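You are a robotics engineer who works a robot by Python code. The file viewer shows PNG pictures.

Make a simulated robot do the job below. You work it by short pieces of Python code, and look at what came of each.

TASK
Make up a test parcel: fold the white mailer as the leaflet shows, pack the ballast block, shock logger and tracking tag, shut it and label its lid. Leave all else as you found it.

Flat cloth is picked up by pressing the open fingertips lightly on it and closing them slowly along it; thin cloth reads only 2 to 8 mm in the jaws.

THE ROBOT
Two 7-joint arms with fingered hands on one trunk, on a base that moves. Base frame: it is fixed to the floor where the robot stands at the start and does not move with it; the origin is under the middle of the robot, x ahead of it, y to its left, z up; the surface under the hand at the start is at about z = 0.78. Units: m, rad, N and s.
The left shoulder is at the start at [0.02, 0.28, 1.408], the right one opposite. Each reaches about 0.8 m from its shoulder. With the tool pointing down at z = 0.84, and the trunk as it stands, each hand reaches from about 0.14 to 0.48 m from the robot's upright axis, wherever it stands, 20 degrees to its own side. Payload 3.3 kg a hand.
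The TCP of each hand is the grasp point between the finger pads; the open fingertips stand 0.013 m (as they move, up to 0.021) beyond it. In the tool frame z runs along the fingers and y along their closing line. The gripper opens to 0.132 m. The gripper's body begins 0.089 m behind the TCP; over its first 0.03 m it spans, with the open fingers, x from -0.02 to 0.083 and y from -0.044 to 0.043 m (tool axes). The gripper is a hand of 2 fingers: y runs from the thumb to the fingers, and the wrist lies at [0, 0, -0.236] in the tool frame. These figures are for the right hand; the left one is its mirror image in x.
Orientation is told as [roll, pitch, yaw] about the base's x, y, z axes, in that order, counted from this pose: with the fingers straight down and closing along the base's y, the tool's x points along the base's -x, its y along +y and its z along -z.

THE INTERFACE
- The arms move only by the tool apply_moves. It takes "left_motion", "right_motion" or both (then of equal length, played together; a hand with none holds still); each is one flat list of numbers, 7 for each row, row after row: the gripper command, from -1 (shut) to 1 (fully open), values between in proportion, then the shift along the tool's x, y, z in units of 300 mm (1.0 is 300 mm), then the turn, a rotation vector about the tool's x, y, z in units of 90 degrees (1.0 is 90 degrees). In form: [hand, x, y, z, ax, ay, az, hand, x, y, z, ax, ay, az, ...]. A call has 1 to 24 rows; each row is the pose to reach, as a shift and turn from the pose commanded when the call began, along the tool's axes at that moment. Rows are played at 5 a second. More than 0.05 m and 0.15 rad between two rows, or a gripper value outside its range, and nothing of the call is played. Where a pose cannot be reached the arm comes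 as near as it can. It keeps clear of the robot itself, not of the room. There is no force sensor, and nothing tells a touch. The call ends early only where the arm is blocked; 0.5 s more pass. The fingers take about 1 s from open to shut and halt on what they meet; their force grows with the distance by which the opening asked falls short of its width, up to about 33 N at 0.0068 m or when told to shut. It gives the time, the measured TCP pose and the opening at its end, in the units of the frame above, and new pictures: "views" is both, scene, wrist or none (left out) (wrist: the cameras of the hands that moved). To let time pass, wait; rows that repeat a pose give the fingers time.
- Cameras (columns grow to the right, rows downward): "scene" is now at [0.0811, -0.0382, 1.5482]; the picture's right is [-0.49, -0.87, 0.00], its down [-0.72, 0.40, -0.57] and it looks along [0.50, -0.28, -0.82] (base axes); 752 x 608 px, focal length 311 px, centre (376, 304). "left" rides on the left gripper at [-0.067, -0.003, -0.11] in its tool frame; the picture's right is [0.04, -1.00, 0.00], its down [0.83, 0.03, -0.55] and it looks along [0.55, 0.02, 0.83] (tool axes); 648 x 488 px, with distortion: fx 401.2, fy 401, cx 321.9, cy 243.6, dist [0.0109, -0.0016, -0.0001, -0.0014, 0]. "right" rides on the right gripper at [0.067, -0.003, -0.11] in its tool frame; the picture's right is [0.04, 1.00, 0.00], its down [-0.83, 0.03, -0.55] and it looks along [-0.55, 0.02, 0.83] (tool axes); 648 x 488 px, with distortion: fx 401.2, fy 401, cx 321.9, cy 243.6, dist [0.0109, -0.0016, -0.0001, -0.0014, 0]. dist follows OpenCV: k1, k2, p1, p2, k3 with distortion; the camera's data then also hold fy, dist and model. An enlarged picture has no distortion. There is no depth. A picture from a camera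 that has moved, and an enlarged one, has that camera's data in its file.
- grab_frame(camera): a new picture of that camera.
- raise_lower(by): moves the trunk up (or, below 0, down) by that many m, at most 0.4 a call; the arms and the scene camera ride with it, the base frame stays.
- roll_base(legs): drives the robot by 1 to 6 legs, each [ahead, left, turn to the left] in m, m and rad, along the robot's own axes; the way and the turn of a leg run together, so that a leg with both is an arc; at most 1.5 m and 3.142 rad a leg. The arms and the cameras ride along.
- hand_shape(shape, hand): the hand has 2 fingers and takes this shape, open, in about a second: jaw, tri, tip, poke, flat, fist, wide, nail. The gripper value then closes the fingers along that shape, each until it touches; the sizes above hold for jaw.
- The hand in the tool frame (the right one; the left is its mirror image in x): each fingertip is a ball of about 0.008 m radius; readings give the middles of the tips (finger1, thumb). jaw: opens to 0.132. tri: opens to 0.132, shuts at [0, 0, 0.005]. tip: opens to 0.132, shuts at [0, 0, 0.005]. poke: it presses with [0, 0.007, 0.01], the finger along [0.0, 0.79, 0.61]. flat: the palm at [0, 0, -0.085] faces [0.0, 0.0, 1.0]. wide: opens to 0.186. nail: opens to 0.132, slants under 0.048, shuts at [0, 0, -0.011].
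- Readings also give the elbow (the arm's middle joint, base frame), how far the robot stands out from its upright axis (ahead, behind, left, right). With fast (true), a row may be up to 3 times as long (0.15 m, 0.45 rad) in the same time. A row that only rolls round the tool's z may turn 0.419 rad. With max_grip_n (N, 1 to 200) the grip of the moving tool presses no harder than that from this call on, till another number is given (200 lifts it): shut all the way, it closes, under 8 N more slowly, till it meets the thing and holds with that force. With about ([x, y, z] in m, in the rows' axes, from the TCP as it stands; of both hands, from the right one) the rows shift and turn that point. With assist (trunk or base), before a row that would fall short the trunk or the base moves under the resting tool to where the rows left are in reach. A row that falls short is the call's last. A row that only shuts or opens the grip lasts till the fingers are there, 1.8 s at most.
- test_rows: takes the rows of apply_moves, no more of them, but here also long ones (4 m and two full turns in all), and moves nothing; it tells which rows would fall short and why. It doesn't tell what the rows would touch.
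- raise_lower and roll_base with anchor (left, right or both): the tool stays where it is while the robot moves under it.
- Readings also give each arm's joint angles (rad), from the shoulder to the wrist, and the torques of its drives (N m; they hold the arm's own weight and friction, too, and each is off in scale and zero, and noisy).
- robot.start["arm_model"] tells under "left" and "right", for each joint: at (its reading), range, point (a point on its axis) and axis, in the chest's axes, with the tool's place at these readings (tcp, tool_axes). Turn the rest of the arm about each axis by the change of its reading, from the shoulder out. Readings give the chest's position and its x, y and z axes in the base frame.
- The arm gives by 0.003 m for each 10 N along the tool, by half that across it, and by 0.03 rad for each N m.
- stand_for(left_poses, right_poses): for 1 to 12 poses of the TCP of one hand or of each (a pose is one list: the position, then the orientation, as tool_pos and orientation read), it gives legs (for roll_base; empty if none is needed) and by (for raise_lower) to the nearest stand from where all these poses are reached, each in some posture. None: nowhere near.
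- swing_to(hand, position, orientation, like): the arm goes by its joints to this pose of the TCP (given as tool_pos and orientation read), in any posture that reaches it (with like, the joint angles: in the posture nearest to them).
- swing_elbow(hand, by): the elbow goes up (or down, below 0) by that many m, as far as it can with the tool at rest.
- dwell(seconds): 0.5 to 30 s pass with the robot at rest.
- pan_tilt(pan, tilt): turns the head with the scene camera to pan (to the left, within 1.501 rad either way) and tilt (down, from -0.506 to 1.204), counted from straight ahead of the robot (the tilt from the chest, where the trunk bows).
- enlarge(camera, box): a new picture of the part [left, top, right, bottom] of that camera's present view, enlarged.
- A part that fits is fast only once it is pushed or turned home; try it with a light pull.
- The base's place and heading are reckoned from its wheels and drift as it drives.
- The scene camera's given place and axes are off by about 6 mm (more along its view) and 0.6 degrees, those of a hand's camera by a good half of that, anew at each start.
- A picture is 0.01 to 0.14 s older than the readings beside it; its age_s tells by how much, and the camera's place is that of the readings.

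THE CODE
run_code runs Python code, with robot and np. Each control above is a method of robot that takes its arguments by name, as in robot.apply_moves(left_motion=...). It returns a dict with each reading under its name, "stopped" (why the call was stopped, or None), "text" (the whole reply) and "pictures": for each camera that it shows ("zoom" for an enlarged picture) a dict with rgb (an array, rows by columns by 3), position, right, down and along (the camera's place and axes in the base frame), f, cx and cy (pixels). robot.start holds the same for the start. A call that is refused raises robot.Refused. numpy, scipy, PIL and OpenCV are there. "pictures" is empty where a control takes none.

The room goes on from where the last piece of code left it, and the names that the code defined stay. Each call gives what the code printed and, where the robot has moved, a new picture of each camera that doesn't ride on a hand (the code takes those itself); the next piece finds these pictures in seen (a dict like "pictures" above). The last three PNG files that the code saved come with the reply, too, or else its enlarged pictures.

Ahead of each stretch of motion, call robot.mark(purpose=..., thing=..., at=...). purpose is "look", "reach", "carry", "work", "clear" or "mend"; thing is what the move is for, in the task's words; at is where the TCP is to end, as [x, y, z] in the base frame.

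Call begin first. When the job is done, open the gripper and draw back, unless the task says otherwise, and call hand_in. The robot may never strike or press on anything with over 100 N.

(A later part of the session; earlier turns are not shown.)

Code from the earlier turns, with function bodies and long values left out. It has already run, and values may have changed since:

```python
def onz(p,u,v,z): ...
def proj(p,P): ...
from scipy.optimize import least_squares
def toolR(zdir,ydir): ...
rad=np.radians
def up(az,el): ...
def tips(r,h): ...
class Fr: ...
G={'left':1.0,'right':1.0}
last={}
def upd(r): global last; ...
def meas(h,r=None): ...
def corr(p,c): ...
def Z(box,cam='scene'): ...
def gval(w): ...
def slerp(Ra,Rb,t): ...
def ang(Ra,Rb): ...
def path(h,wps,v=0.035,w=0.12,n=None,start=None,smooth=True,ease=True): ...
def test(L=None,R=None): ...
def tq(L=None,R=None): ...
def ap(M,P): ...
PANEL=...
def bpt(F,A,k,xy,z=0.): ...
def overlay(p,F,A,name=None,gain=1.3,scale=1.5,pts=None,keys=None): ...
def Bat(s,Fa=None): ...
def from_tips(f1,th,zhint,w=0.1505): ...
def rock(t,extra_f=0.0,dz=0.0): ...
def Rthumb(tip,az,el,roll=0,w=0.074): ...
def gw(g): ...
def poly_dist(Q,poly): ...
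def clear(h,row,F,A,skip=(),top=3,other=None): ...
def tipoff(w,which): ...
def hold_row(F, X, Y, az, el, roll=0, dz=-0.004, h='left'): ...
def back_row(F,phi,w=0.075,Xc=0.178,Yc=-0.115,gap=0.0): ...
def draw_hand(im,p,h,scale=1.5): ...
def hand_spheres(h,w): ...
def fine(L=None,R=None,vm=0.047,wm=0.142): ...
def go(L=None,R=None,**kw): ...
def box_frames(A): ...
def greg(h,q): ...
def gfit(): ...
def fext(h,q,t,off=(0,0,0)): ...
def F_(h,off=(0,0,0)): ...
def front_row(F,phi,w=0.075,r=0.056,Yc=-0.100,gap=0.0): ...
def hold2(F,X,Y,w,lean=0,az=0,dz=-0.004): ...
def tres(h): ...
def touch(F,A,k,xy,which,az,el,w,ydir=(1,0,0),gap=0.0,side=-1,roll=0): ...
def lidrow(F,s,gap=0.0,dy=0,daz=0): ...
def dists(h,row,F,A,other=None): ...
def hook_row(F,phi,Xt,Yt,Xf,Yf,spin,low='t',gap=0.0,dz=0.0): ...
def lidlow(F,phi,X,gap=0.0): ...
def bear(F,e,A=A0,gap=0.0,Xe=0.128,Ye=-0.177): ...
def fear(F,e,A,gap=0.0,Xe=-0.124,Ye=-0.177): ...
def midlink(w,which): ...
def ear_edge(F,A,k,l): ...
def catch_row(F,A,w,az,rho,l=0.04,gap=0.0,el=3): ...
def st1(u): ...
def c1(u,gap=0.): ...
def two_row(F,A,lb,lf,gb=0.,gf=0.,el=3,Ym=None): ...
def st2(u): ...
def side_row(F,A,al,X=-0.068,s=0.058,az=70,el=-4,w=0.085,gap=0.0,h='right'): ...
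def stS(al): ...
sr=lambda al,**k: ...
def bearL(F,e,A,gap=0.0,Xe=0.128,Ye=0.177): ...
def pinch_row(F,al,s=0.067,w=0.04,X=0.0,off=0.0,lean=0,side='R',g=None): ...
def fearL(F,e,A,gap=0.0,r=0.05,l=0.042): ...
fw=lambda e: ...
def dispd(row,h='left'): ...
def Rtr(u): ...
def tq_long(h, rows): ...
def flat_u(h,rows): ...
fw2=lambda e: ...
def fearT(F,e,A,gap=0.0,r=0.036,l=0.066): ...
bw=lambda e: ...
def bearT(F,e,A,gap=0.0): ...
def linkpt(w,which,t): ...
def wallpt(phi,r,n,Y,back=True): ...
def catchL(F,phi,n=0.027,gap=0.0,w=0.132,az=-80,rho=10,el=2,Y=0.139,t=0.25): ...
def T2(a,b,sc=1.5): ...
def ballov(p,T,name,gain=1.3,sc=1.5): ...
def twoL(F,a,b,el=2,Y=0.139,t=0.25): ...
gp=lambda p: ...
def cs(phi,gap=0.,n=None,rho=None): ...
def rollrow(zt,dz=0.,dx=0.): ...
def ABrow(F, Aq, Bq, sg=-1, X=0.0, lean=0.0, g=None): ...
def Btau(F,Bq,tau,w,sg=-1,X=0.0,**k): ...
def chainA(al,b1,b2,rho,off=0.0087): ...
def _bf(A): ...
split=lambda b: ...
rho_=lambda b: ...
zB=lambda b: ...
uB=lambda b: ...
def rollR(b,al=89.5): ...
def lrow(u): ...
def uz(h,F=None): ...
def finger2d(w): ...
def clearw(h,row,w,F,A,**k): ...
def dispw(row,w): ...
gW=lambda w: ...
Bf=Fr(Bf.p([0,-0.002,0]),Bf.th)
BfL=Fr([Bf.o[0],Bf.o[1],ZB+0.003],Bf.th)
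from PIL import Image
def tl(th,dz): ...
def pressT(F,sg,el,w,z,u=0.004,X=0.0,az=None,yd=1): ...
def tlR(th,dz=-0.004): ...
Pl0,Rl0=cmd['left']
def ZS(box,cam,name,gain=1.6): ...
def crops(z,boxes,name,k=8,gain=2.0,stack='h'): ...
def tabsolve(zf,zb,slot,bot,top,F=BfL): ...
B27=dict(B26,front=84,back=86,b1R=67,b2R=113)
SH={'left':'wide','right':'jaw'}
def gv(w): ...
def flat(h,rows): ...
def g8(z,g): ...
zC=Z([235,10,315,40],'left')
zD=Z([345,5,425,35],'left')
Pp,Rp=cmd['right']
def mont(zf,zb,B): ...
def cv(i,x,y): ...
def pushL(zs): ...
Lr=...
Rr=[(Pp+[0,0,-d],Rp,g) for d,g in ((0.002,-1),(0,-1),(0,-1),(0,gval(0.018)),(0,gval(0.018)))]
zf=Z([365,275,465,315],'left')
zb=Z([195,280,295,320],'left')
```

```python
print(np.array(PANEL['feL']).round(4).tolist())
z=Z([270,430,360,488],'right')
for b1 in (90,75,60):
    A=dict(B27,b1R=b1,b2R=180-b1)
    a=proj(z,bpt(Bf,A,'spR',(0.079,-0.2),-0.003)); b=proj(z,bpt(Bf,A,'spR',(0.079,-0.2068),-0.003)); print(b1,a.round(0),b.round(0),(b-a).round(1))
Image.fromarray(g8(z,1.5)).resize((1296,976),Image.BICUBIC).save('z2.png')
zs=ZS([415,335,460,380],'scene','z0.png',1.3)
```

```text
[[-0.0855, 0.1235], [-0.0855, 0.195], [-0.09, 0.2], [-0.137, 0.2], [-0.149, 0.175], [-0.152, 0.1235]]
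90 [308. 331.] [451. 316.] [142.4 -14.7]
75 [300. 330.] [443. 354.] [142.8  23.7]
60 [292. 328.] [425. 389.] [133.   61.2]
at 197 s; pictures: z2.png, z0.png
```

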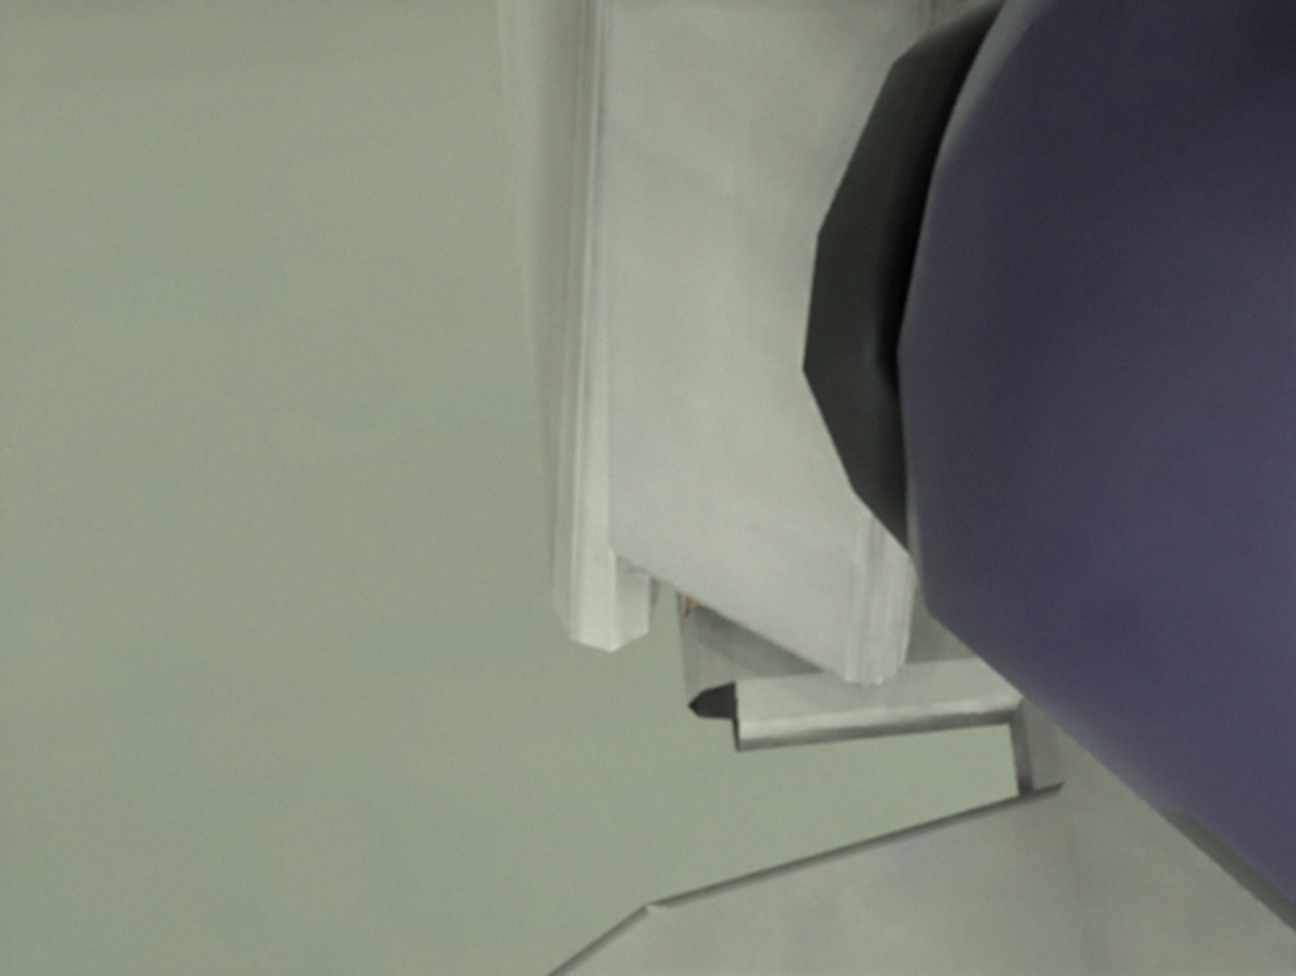

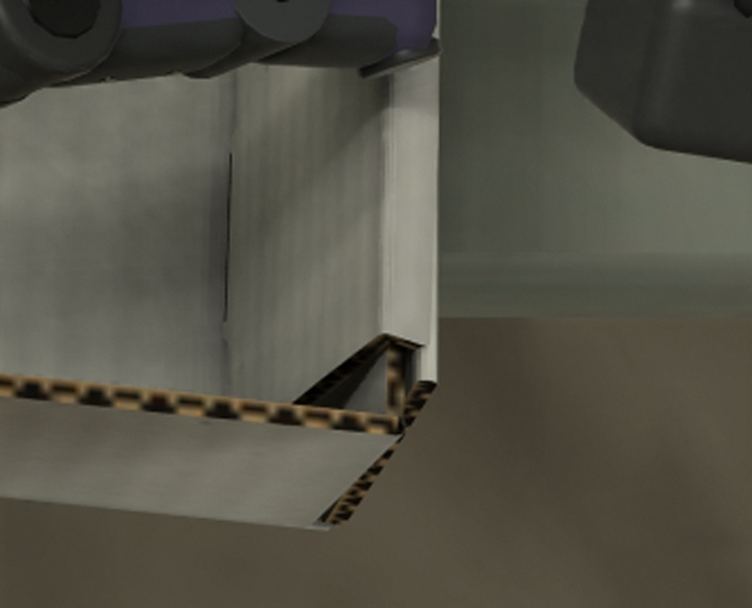

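```python
zf,zb=pushL([(0.086,0.005),(0.082,0.0048),(0.077,0.0055),(0.072,0.0062)])
ZS([240,40,480,488],'right','z1.png',1.3);
```

```text
left RB [ 0.3182 -0.1178  0.8678] err mm [-0.7 -1.5  9.4] rot [-0.022  0.007 -0.005] w 0.0646 
   q [1.002, 0.255, -1.578, 1.491, -0.473, 0.119, 2.416] tau [5.53, 0.85, -2.5, -2.01, -2.51, -2.31, -0.2] tips [[0.0002, 0.0403, 0.0054], [-0.0003, -0.0403, 0.0057]]
t 198.5 chest [0.0532, 0.1089, 1.2344]
[-0.4  0.8 -6.8] [  0.9  -4.3 -20.1] [[-0.0007 -0.1125  0.0343]
 [-0.001  -0.1386  0.0329]] [[ 0.0387 -0.1224  0.081 ]
 [-0.0419 -0.1225  0.0816]]
at 199 s; pictures: scene, c.png, z2.png, z1.png
```

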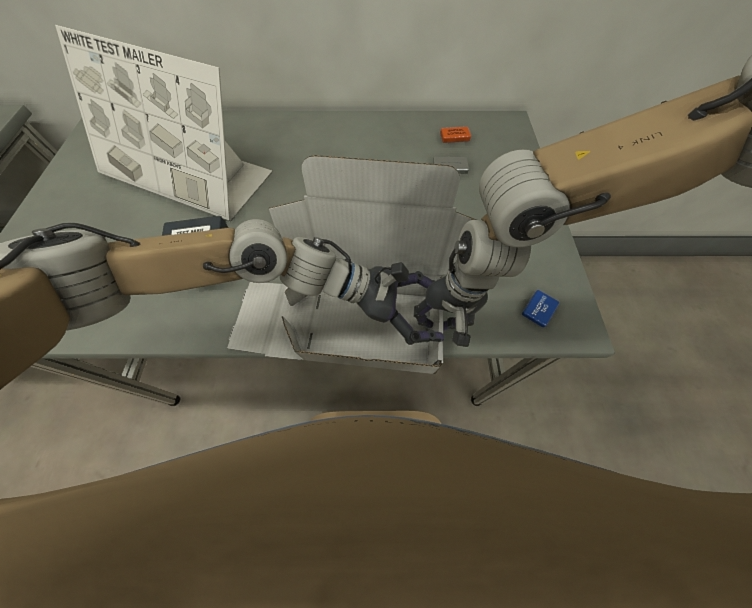

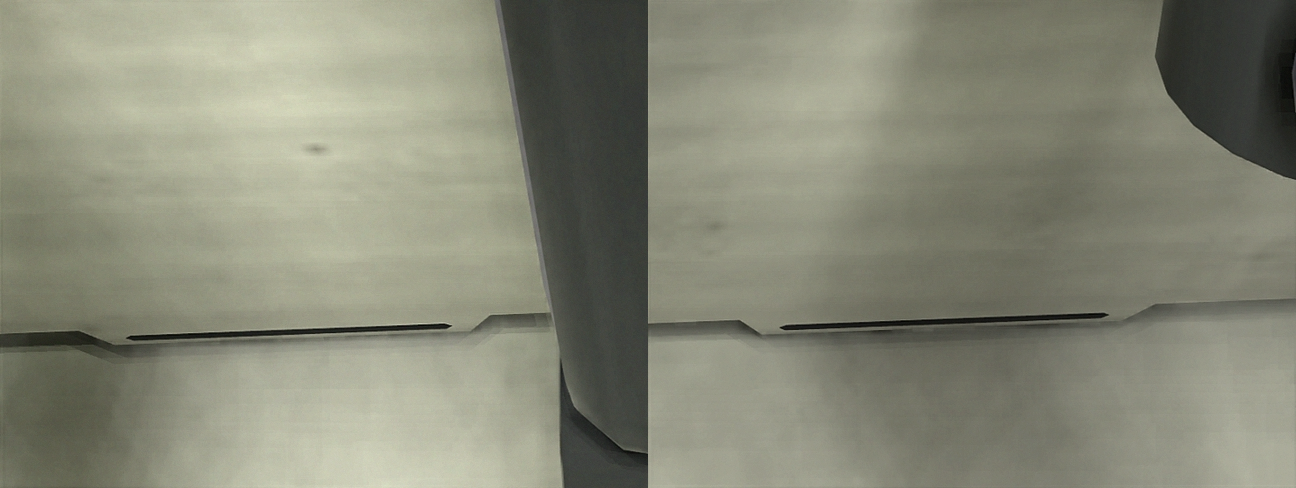

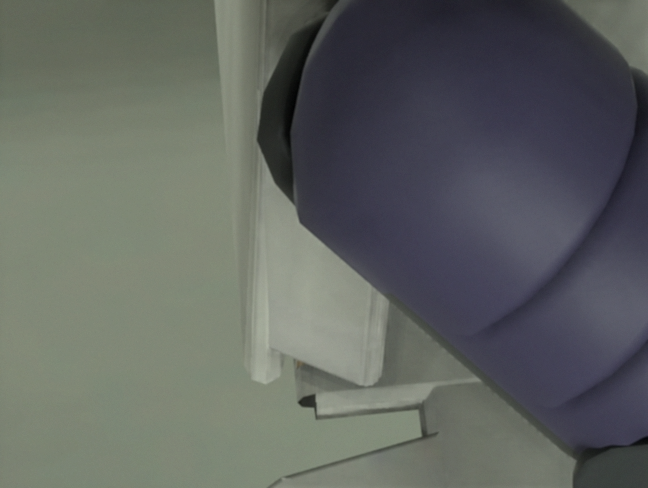

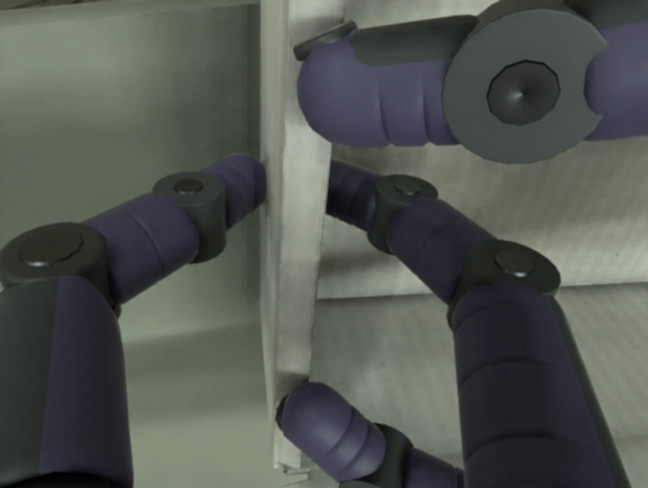

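```python
def tabs(name='c.png'):
    print(F_('right'),F_('left'),Bf.inv(tips(last,'right')).round(4).tolist(),Bf.inv(tips(last,'left')).round(4).tolist())
    zf=Z([365,275,465,315],'left'); zb=Z([195,280,295,320],'left')
    Image.fromarray(np.concatenate([g8(zb,2.3),g8(zf,1.8)],1)).save(name); ZS([260,400,380,488],'right','z2.png',1.3); return zf,zb
robot.mark(purpose='work',thing='right inner wall of the mailer',at=list(Pp))
go(R=[(Pp,Rp,-1.0)],max_grip_n=7.5)
zf,zb=tabs()
```

```text
right RB [ 0.3196 -0.1221  0.8213] err mm [0.6 1.4 0.2] rot [ 0.001  0.002 -0.007] w 0.0122 
   q [1.609, 0.258, -2.101, 1.895, -0.944, -0.157, 1.702] tau [9.62, -0.45, 3.7, 1.15, 0.81, 0.08, -0.06] tips [[0.0004, 0.0071, 0.0031], [0.0002, -0.0147, 0.004]]
t 199.5 chest [0.053, 0.1091, 1.2343]
[-0.4  2.4 -5.3] [  0.8  -4.6 -20.3] [[0.0001, -0.1142, 0.0352], [0.0001, -0.1358, 0.0317]] [[0.0392, -0.1217, 0.0804], [-0.0418, -0.1226, 0.0813]]
at 199 s; pictures: scene, c.png, z2.png
```

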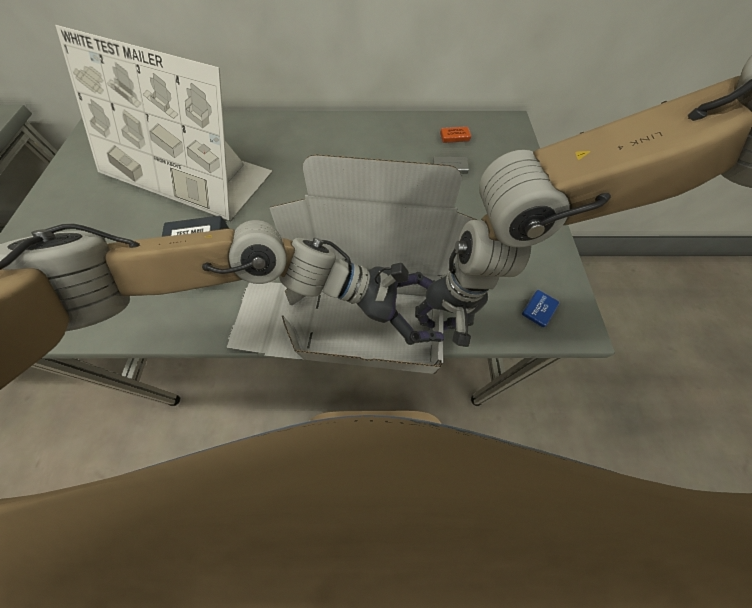

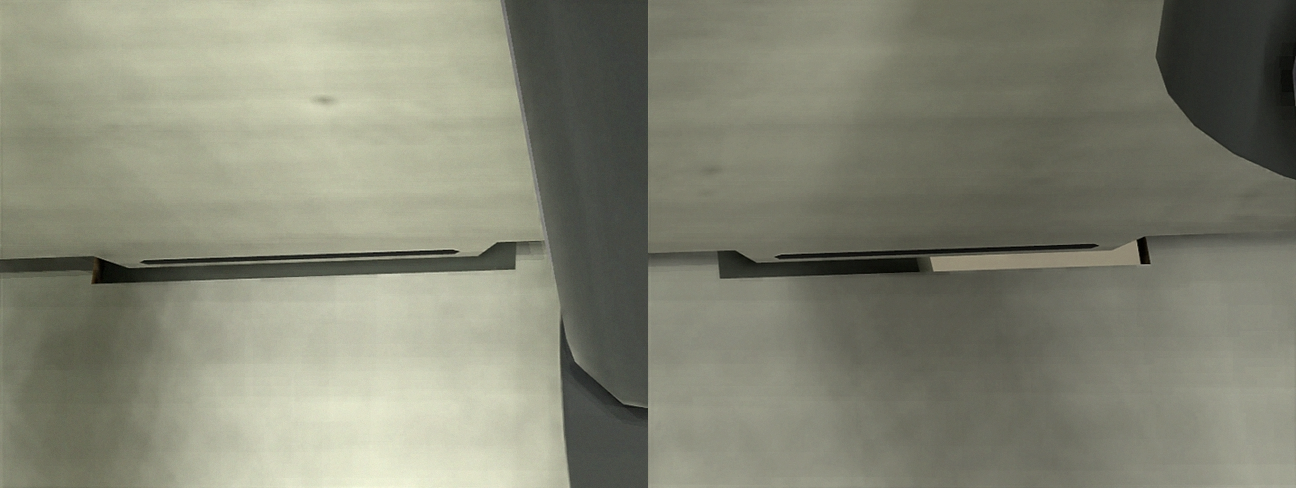

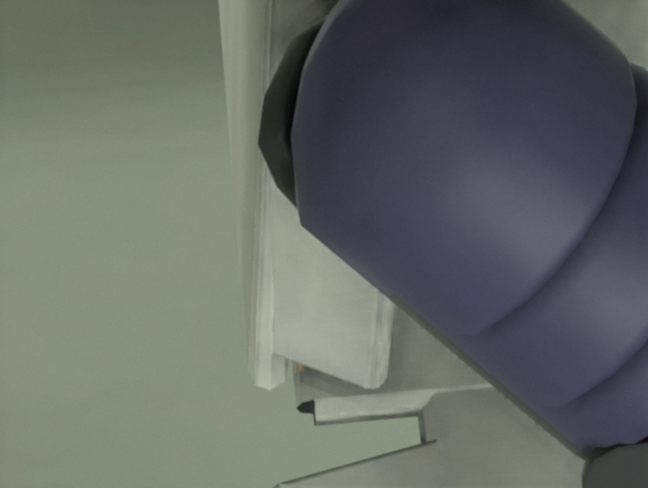

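```python
Lr=[pressT(Bf,-1,30,0.065,zz,u=uu,X=-0.001) for zz,uu in ((0.067,0.0075),(0.062,0.0088),(0.062,0.0088),(0.062,0.0088))]
Rr=[(Pp,Rp,g) for g in (-1,-1,gval(0.019),gval(0.019))]
try: go(L=Lr,R=Rr)
except RuntimeError as e: print(e)
zf,zb=tabs()
```

```text
!! None []
left RB [ 0.3184 -0.1164  0.8676] err mm [-0.7 -2.7 19.2] rot [-0.044  0.006  0.001] w 0.0644 
   q [0.986, 0.258, -1.574, 1.471, -0.456, 0.143, 2.395] tau [1.47, 7.23, -9.17, -7.14, -5.5, -6.0, -0.3] tips [[-0.0002, 0.0397, 0.0044], [-0.0003, -0.0403, 0.0057]]
right RB [ 0.3193 -0.1219  0.8215] err mm [0.3 1.6 0.4] rot [ 0.002 -0.    -0.006] w 0.0179 
   q [1.609, 0.262, -2.101, 1.894, -0.941, -0.157, 1.695] tau [9.2, 0.41, 2.54, 1.0, -0.3, 0.17, -0.04] tips [[-0.0001, 0.0124, 0.0038], [-0.0003, -0.0179, 0.0039]]
short at rows 0-4
[-0.8 -1.1 -5. ] [  5.4  -4.7 -39.8] [[0.0002, -0.1088, 0.0353], [0.0003, -0.1388, 0.0316]] [[0.0383, -0.1201, 0.0818], [-0.0417, -0.1214, 0.0814]]
at 202 s; pictures: scene, c.png, z2.png
```

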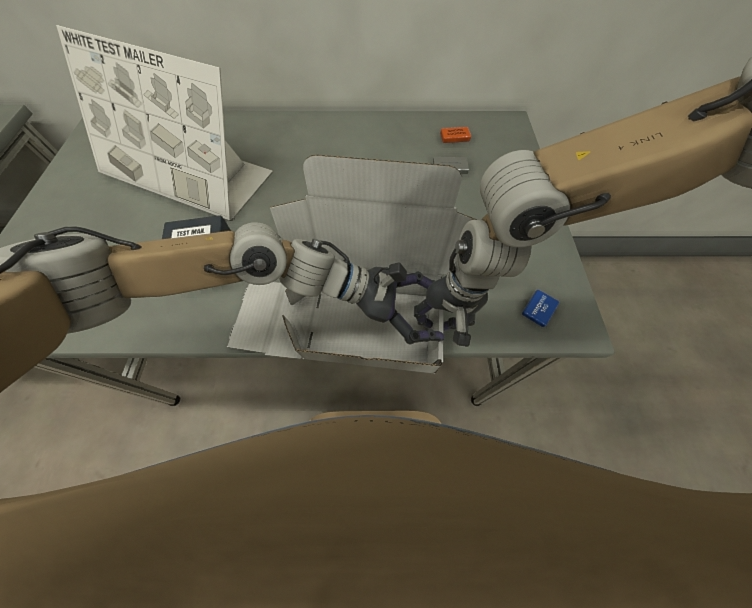

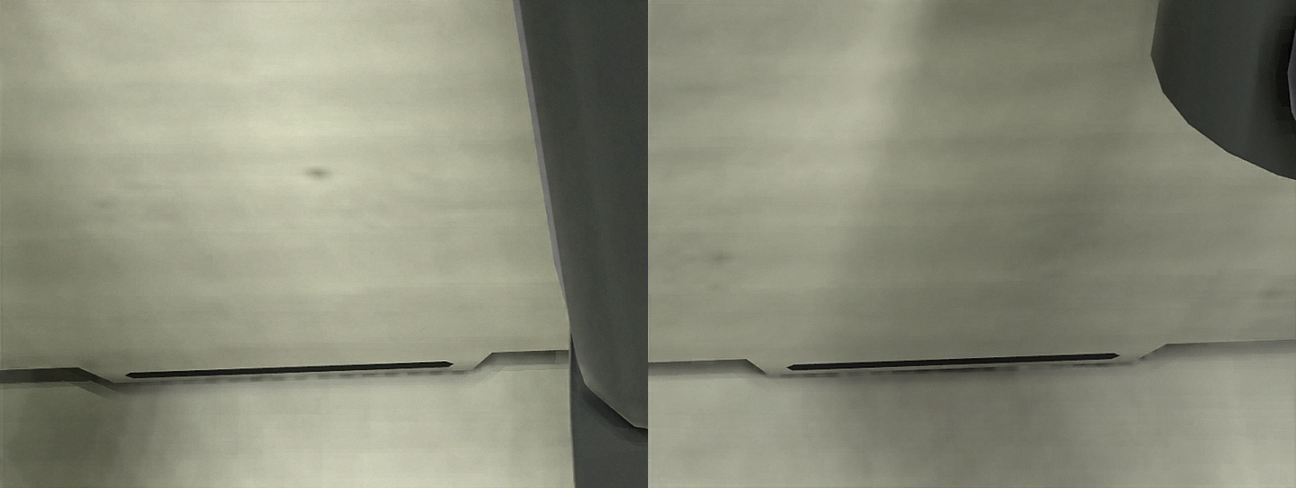

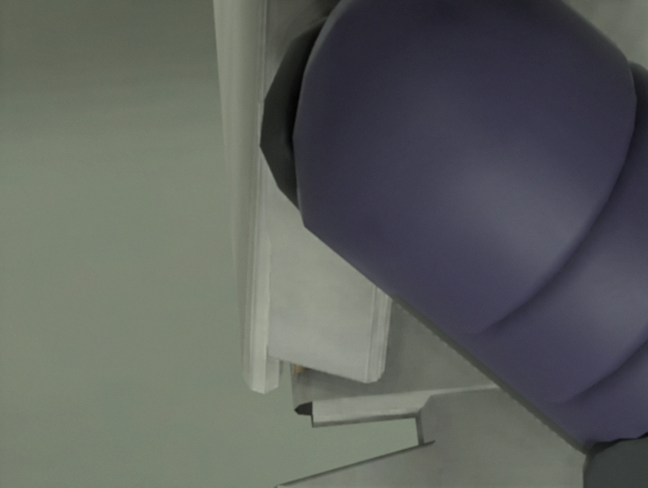

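```python
Bf_old=Bf
Bf=Fr(Bf.p([-0.0018,-0.0025,0]),Bf.th+rad(0.27)); BfL=Fr(Bf.o+[0,0,0.003],Bf.th)
B28=dict(B27,front=84.5,back=85,b1R=70,b2R=106)
print(Bf.inv(tips(last,'left')),Bf.inv(tips(last,'right')))
def twoT(F,U,Lw,zd,g=None,upper='f'):
    U=np.array(U,float);Lw=np.array(Lw,float); y=(U-Lw) if upper=='f' else (Lw-U); d=np.linalg.norm(y); y/=d
    z=np.array(zd,float); z-=y*(z@y); R=F.r(toolR(z,y)); return (F.p((U+Lw)/2)-R@[0,0,0.005],R,gval(0.065) if g is None else g)
def lowtip(U,Y,z,d=0.0815): 
    return [U[0]-np.sqrt(d*d-(Y-U[1])**2-(z-U[2])**2),Y,z]
def KL(zU,YU,dY,dz,X=0.04): U=[X,YU,zU]; return twoT(Bf,U,lowtip(U,YU+dY,zU-dz),up(-90,30))
Lk=[KL(0.070,-0.1182,0.0,0),KL(0.074,-0.1185,0.008,-0.002),KL(0.074,-0.1185,0.017,0.002,0.040),KL(0.074,-0.1185,0.018,0.012,0.039),KL(0.074,-0.1185,0.018,0.023,0.038),KL(0.074,-0.1185,0.016,0.033,0.037),KL(0.074,-0.1185,0.0125,0.037,0.0365)]
rnow=(meas('right')[0],meas('right')[1],gval(0.018))
def upz(r,dz=0.0075): return (r[0]+[0,0,dz],r[1],r[2])
for l in Lk: print(Bf.inv(l[0]).round(4),clear('left',upz(l),Bf,B28,top=5,other=rnow))
def wideH(F,sg,Y,z,el=16,X=0.0,w=0.186): 
    R=F.r(toolR(up(-90*sg,el),[sg,0,0] if 1 else 0)); return (F.p([X,sg*Y,z]),R,gv(w))
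print(Bf.R.T@wideH(Bf,1,0.1155,0.038)[1], Bf.R.T@Rl0)
wR=wideH(Bf,-1,0.1155,0.05); wR=(wR[0],Bf.r(toolR(up(90,16),[1,0,0])),wR[2]); print('cam dir',Bf.R.T@wR[1][:,0], np.degrees(ang(wR[1],Rp)))
```

```text
[[ 0.0395 -0.1177  0.0818]
 [-0.0405 -0.1187  0.0814]] [[ 0.0015 -0.1063  0.0353]
 [ 0.0014 -0.1363  0.0316]]
[-0.0007 -0.1139  0.0725] ftip-inR -6, ttip-inR -6, ftip-spR -6, ttip-spR -6, ttip-feR -0
[-0.0001 -0.1102  0.0775] ftip-inR -2, ftip-spR -2, ftip-sideR 3, ftip-beR 3, ttip-inR 4
[ 0.001  -0.1058  0.0756] ftip-inR -2, ftip-spR -2, ftip-sideR 3, ftip-beR 3, fdist-inR 6
[ 0.0003 -0.1053  0.0706] ftip-inR -2, ftip-spR -2, ftip-sideR 3, ftip-beR 3, fdist-inR 6
[ 0.0002 -0.1052  0.0651] ftip-inR -2, ftip-spR -2, ftip-sideR 3, ftip-beR 3, fdist-inR 6
[ 0.0005 -0.1061  0.0599] ftip-inR -2, ftip-spR -2, ftip-sideR 3, ftip-beR 3, ttip-inR 6
[ 0.0003 -0.1078  0.0578] ftip-inR -2, ftip-spR -2, ttip-inR 2, ftip-sideR 3, ftip-beR 3
[[-0.      1.      0.    ]
 [ 0.2756  0.     -0.9613]
 [-0.9613  0.     -0.2756]] [[ 0.0013  1.     -0.0045]
 [ 0.2756 -0.0047 -0.9613]
 [-0.9613  0.     -0.2756]]
cam dir [-0.      0.2756  0.9613] 107.67507223498295
at 202 s; pictures: none, as the robot has not moved
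```

```python
YU=-0.1168
Lk=[KL(0.070,-0.1163,0.0,0,0.0405),KL(0.075,YU,0.008,-0.003,0.0405),KL(0.075,YU,0.017,0.001,0.040),KL(0.075,YU,0.018,0.011,0.039),KL(0.075,YU,0.018,0.022,0.038),KL(0.075,YU,0.015,0.032,0.037),KL(0.075,YU,0.010,0.036,0.0365),KL(0.075,YU,0.007,0.036,0.0365)]
robot.mark(purpose='mend',thing='right inner wall of the mailer',at=list(Lk[-1][0]))
go(L=Lk)
print(F_('right'),F_('left'),Bf.inv(tips(last,'right')).round(4).tolist(),Bf.inv(tips(last,'left')).round(4).tolist())
p=robot.grab_frame(camera='left')['pictures']['left']; overlay(p,BfL,B28,'l.png')
ZS([240,40,480,488],'right','z1.png',1.3);
```

```text
left RB [ 0.32   -0.1124  0.8471] err mm [ 1.4 -0.7  4. ] rot [-0.013 -0.01  -0.007] w 0.0564 
   q [0.932, 0.311, -1.696, 1.55, -0.199, 0.024, 1.909] tau [5.95, -0.16, -0.22, 1.74, -1.64, -0.44, 0.45] tips [[0.0002, 0.0408, 0.0055], [0.0002, -0.0278, 0.0037]]
t 204.0 chest [0.055, 0.1093, 1.233]
[ 0.4  1.  -7.2] [-2.9 -0.1 -9.4] [[0.002, -0.1123, 0.0346], [0.002, -0.1367, 0.0305]] [[0.038, -0.1178, 0.0792], [-0.0231, -0.1102, 0.0489]]
at 204 s; pictures: scene, l.png, z1.png
```

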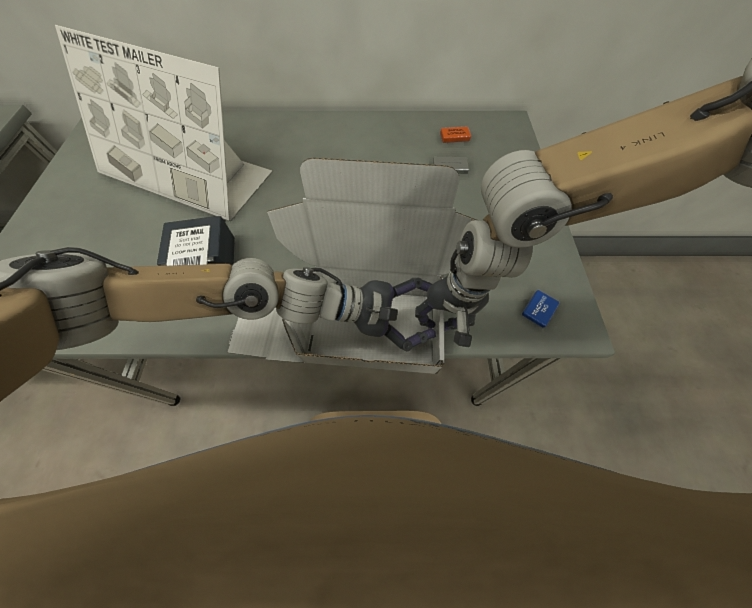

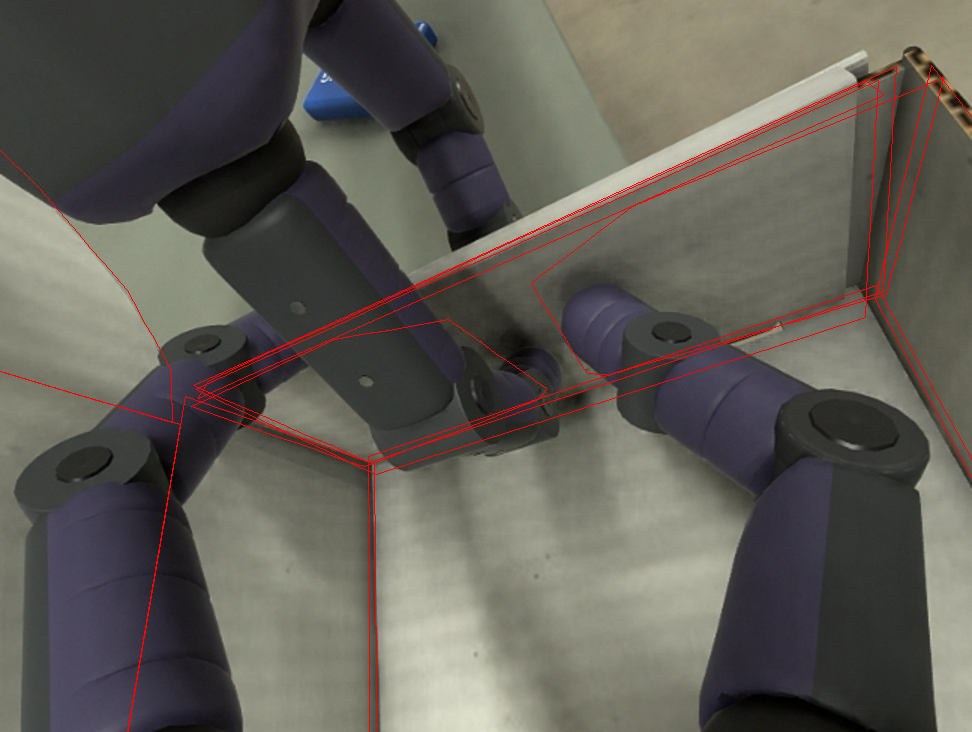

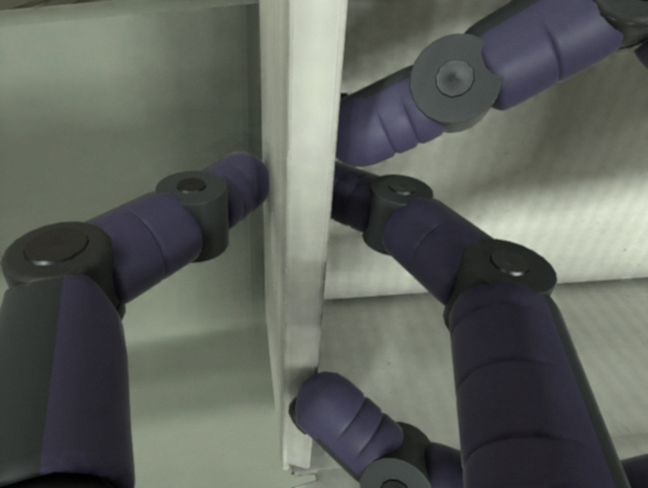

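```python
ZS([480,185,590,245],'left','z0.png',1.8); ZS([260,400,380,488],'right','z2.png',1.3); ZS([520,10,648,90],'left','z1.png',1.5);
```

```text
at 204 s; pictures: z0.png, z2.png, z1.png
```

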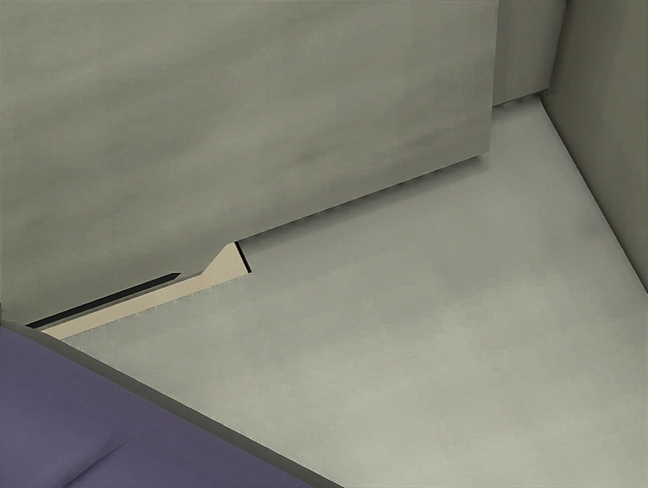

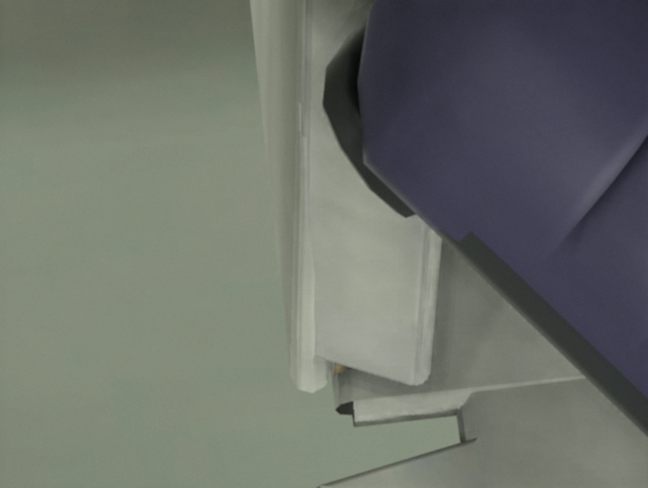

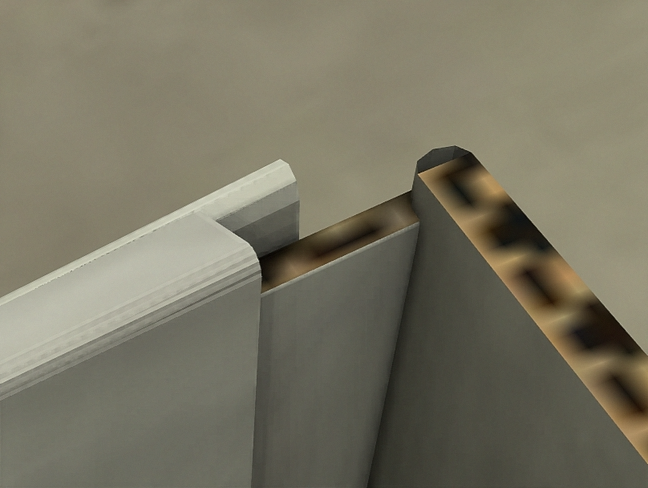

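```python
B28.update(b1R=68,b2R=112)
def ikshow(h,rows):
    t=test(**{('L' if h=='left' else 'R'):rows})
lnow=(meas('left')[0],meas('left')[1],gval(0.05))
Rw=Bf.r(toolR(up(90,16),[1,0,0]))
wp=[(Pp+[0,0,0.012],Rp,gval(0.032)),(Pp+[0,0,0.062]+Bf.R@[0.002,-0.002,0],Rp,gval(0.036)),(Bf.p([-0.002,-0.165,0.112]),slerp(Rp,Rw,0.2),gval(0.05)),(Bf.p([-0.003,-0.20,0.095]),slerp(Rp,Rw,0.62),gval(0.09)),(Bf.p([0,-0.175,0.056]),Rw,1.0)]
Rr=path('right',wp,v=0.035,w=0.13)
for r_1 in Rr: print(Bf.inv(r_1[0]).round(3),round(gw(r_1[2]),3),clear('right',r_1,Bf,B28,other=lnow))
print(tq(R=fine(None,Rr)[1]))
hR=[(Bf.p([0,-Y,0.052]),Rw,gv(0.186)) for Y in (0.175,0.14,0.12,0.1155,0.11)]
for r_1 in hR: print(clearw('right',r_1,0.186,Bf,B28,top=4),'|',clearw('right',r_1,0.172,Bf,dict(B28,front=88.5,back=88.5),top=5))
```

```text
[ 0.002 -0.121  0.053] 0.032 ttip-sideR 8, ttip-beR 12, ttip-feR 14
[ 0.002 -0.124  0.082] 0.035 ttip-spR 12, ttip-sideR 12, ftip-spR 13
[ 0.002 -0.132  0.1  ] 0.039 ftip-other fhub2 17, ftip-spR 19, ftip-inR 19
[ 0.    -0.145  0.106] 0.043 ftip-other fhub2 22, ftip-spR 23, ftip-inR 23
[-0.001 -0.158  0.109] 0.048 ftip-other fdist 28, ftip-spR 29, ftip-inR 29
[-0.002 -0.168  0.11 ] 0.054 ftip-other ftip 32, ftip-spR 34, ftip-inR 34
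[-0.002 -0.174  0.108] 0.06 ftip-other ftip 33, ftip-spR 35, ftip-inR 35
[-0.002 -0.179  0.105] 0.066 ftip-other ftip 33, ftip-spR 36, ftip-sideR 36
[-0.003 -0.185  0.102] 0.073 ftip-other ftip 35, ftip-spR 38, ftip-sideR 38
[-0.003 -0.19   0.1  ] 0.079 fhub1-dustR 35, ftip-other ftip 38, ftip-spR 40
[-0.003 -0.196  0.097] 0.085 fhub1-dustR 33, fmid-dustR 36, fhub2-dustR 40
[-0.003 -0.197  0.092] 0.092 fhub1-dustR 33, fmid-dustR 35, fhub2-dustR 36
[-0.002 -0.194  0.086] 0.099 fhub2-dustR 33, fmid-dustR 35, fhub1-dustR 35
[-0.002 -0.19   0.08 ] 0.107 fhub2-dustR 31, ftip-dustR 32, fdist-dustR 32
[-0.001 -0.186  0.073] 0.114 ftip-dustR 28, fdist-dustR 31, ftip-spR 32
[-0.001 -0.181  0.066] 0.121 ftip-dustR 28, ftip-sideR 32, ftip-spR 32
[-0.    -0.177  0.059] 0.129 ftip-dustR 33, ftip-sideR 33, ftip-spR 35
[-0.    -0.175  0.056] 0.132 ttip-sideR 34, ftip-sideR 34, ftip-dustR 36
every row is in reach
ftip-dustR 44, fdist-dustR 48, box-table 49, fhub2-dustR 51 | ftip-dustR 42, fdist-dustR 45, ttip-sideR 47, ftip-sideR 47, fhub2-dustR 48
ttip-sideR 22, ftip-sideR 22, ttip-feR 22, ttip-front 22 | ttip-sideR 13, ftip-sideR 13, ttip-feR 16, ttip-front 16, ftip-beR 16
ttip-feR 7, ttip-front 7, fdist-sideR 7, tdist-sideR 7 | tdist-sideR -0, fdist-sideR -0, ttip-feR 2, ttip-front 2, ftip-beR 2
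tdist-feR 3, tdist-front 3, fdist-beR 4, fdist-back 4 | fdist-sideR -4, tdist-sideR -4, fdist-beR -2, fdist-back -2, tdist-feR -2
tdist-feR -1, tdist-front -1, fdist-beR -1, fdist-back -1 | tdist-feR -6, tdist-front -6, fdist-beR -6, fdist-back -6, fhub2-sideR -5
at 204 s; pictures: scene
```

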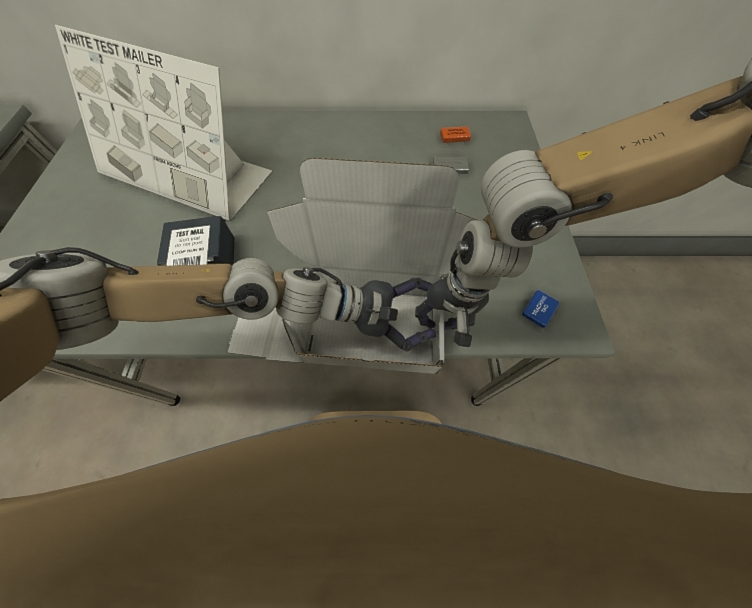

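```python
Rr=[(Pp+[0,0,0.001],Rp,gval(0.032))]+Rr
robot.mark(purpose='mend',thing='front and back walls of the mailer',at=list(Rr[-1][0]))
go(R=Rr)
upd(robot.hand_shape(shape='wide',hand='right')); SH['right']='wide'; G['right']=gv(0.186)
print(F_('right'),F_('left'),Bf.inv(tips(last,'left')).round(4).tolist())
p=robot.grab_frame(camera='left')['pictures']['left']; overlay(p,BfL,B28,'l.png')
p2=robot.grab_frame(camera='right')['pictures']['right']; overlay(p2,Bf,B28,'r.png')
ZS([480,185,590,245],'left','z0.png',1.8);
```

```text
right RB [ 0.312  -0.1759  0.8384] err mm [ 0.2  1.5 -1.5] rot [ 0.001 -0.002 -0.006] w 0.132 
   q [0.824, 1.028, -1.78, 1.585, 0.049, 0.73, 2.264] tau [5.93, 3.41, 2.43, 2.96, 0.63, 0.39, -0.07] tips [[0.0004, 0.0733, 0.0049], [0.0, -0.0755, 0.0053]]
t 209.0 chest [0.0517, 0.1076, 1.2342]
[-0.8  2.3 -1.5] [ 2.9 -1.  -8.6] [[0.0349, -0.1187, 0.0797], [-0.0377, -0.1112, 0.0432]]
at 210 s; pictures: scene, l.png, r.png, z0.png
```

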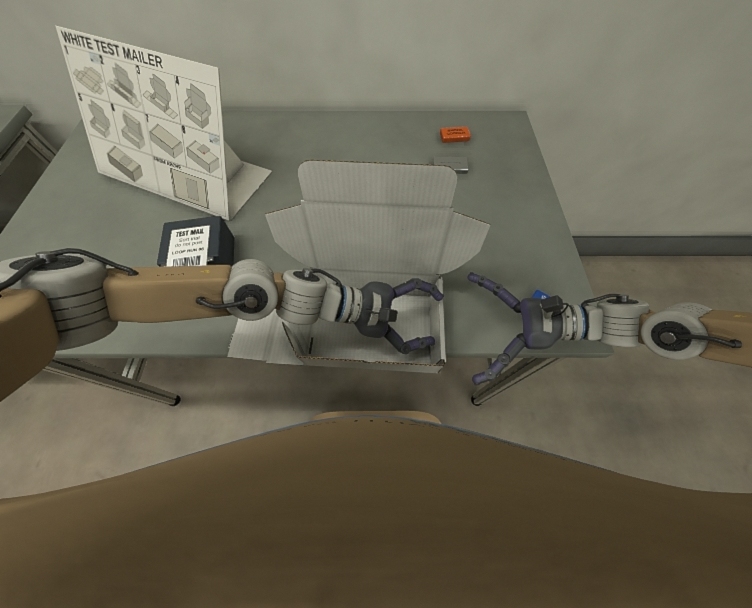

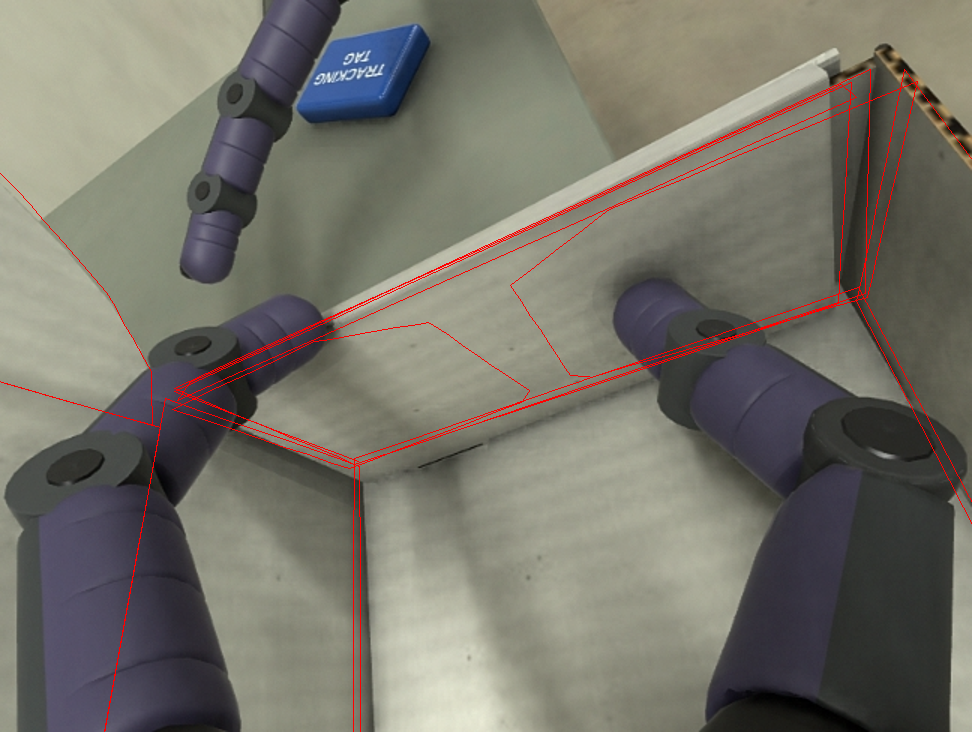

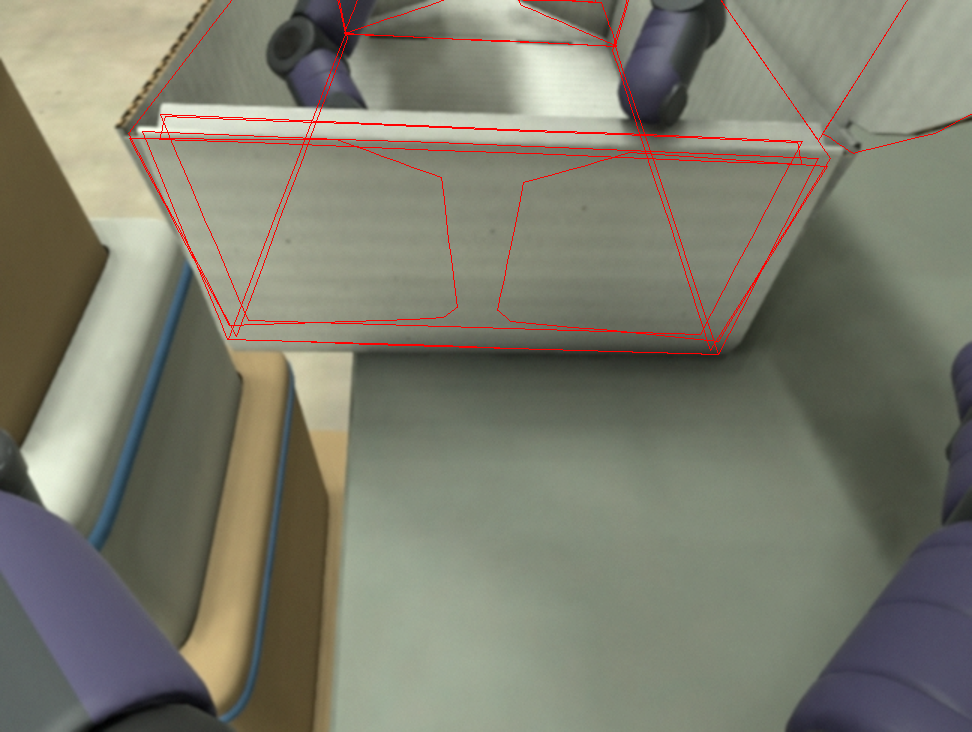

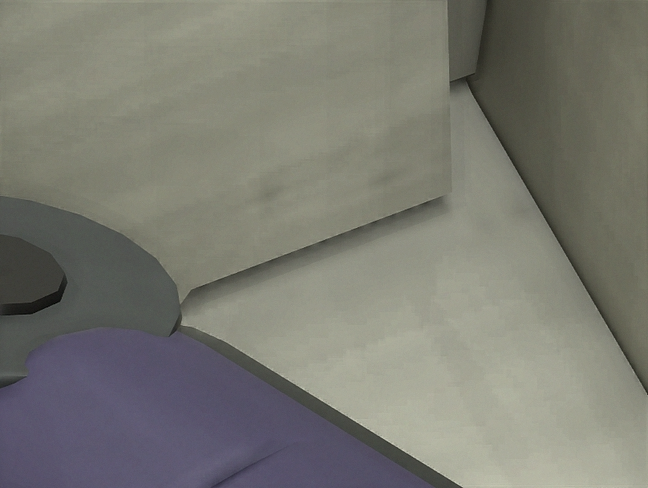

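```python
def fit3(obs,F0,A,free=(),zfree=False,sc=1.5):
    # obs: (pic,panel,(X,Y,zoff),(u,v))
    def mk(x):
        F=Fr(F0.p([x[0],x[1],x[3] if zfree else 0]),F0.th+x[2]); B=dict(A); 
        for k,v in zip(free,x[4:]): B[k]=v
        return F,B
    def res(x):
        F,B=mk(x); M=box_frames(B); return np.concatenate([(proj(p,F.p(ap(M[k],list(q))))+0.5)*sc-0.5-np.array(uv) for p,k,q,uv in obs]+[[x[3]*1000]])
    s=least_squares(res,np.r_[0,0,0,0,[A[k] for k in free]],x_scale=np.r_[1e-3,1e-3,1e-2,1e-3,[1]*len(free)]); F,B=mk(s.x)
    print('shift mm',(s.x[[0,1,3]]*1000).round(1),'yaw',np.degrees(s.x[2]).round(2),{k:round(B[k],1) for k in free},'res',s.fun.round(0)); return F,B
zr=Z([60,50,260,260],'right'); zr2=Z([430,50,630,260],'right')
Image.fromarray(np.concatenate([g8(zr,1.3),g8(zr2,1.3)],1)).save('c.png')
```

```text
at 210 s; pictures: c.png
```

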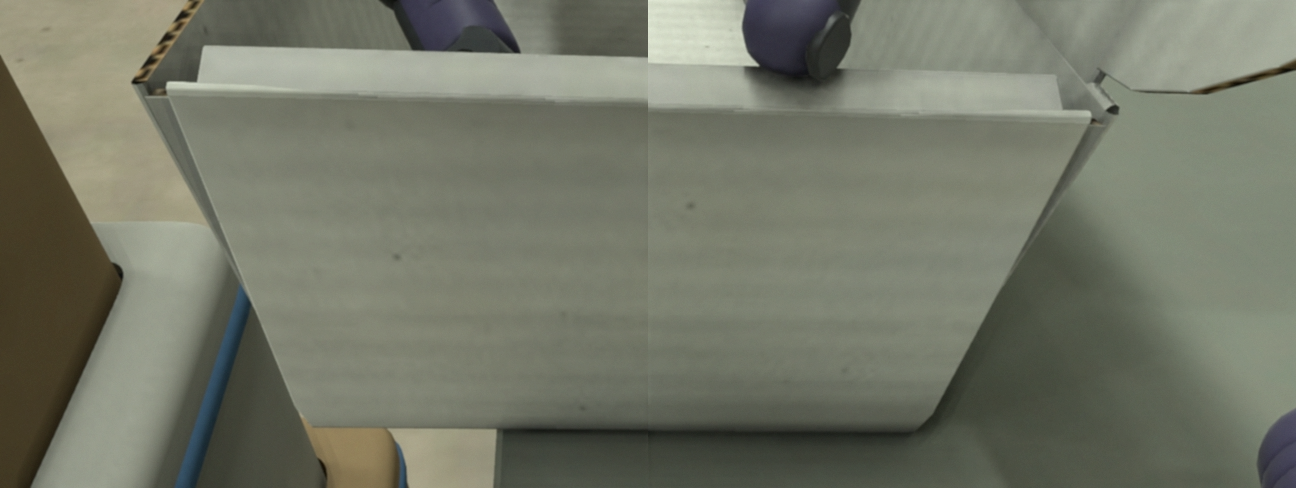

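```python
obs=[(zr,'sideR',(-0.083,-0.2,-0.003),(167,94)),(zr2,'sideR',(0.083,-0.2,-0.003),(444,120)),(zr,'sideR',(-0.080,-0.1265,-0.003),(312,425)),(zr2,'sideR',(0.080,-0.1265,-0.003),(270,430)),
(zr,'front',(-0.154,-0.1235,-0.0025),(134,83)),(zr2,'back',(0.155,-0.1235,-0.0025),(470,112)),(zr,'spR',(-0.079,-0.2075,-0.003),(203,46)),(zr2,'spR',(0.079,-0.2075,-0.003),(408,75))]
Fx,Bx_=fit3(obs,Bf,B28,free=('front','back','sideR','b1R'),zfree=True,sc=1)
p=corr(seen['scene'],'scene'); overlay(p,Fr(Fx.o*[1,1,0]+[0,0,Bf.o[2]],Fx.th),Bx_,'s.png',scale=2)
Image.open('s.png').crop((420,250,1050,800)).resize((1260,1100)).save('s.png')
```

```text
shift mm [-1.3 -3.3 -2.2] yaw 1.85 {'front': np.float64(84.8), 'back': np.float64(85.1), 'sideR': np.float64(90.0), 'b1R': np.float64(81.2)} res [-4. -3.  3. -0.  6.  0. -7.  3.  0.  3.  0. -2.  1. -0.  0. -0. -2.]
at 210 s; pictures: s.png
```

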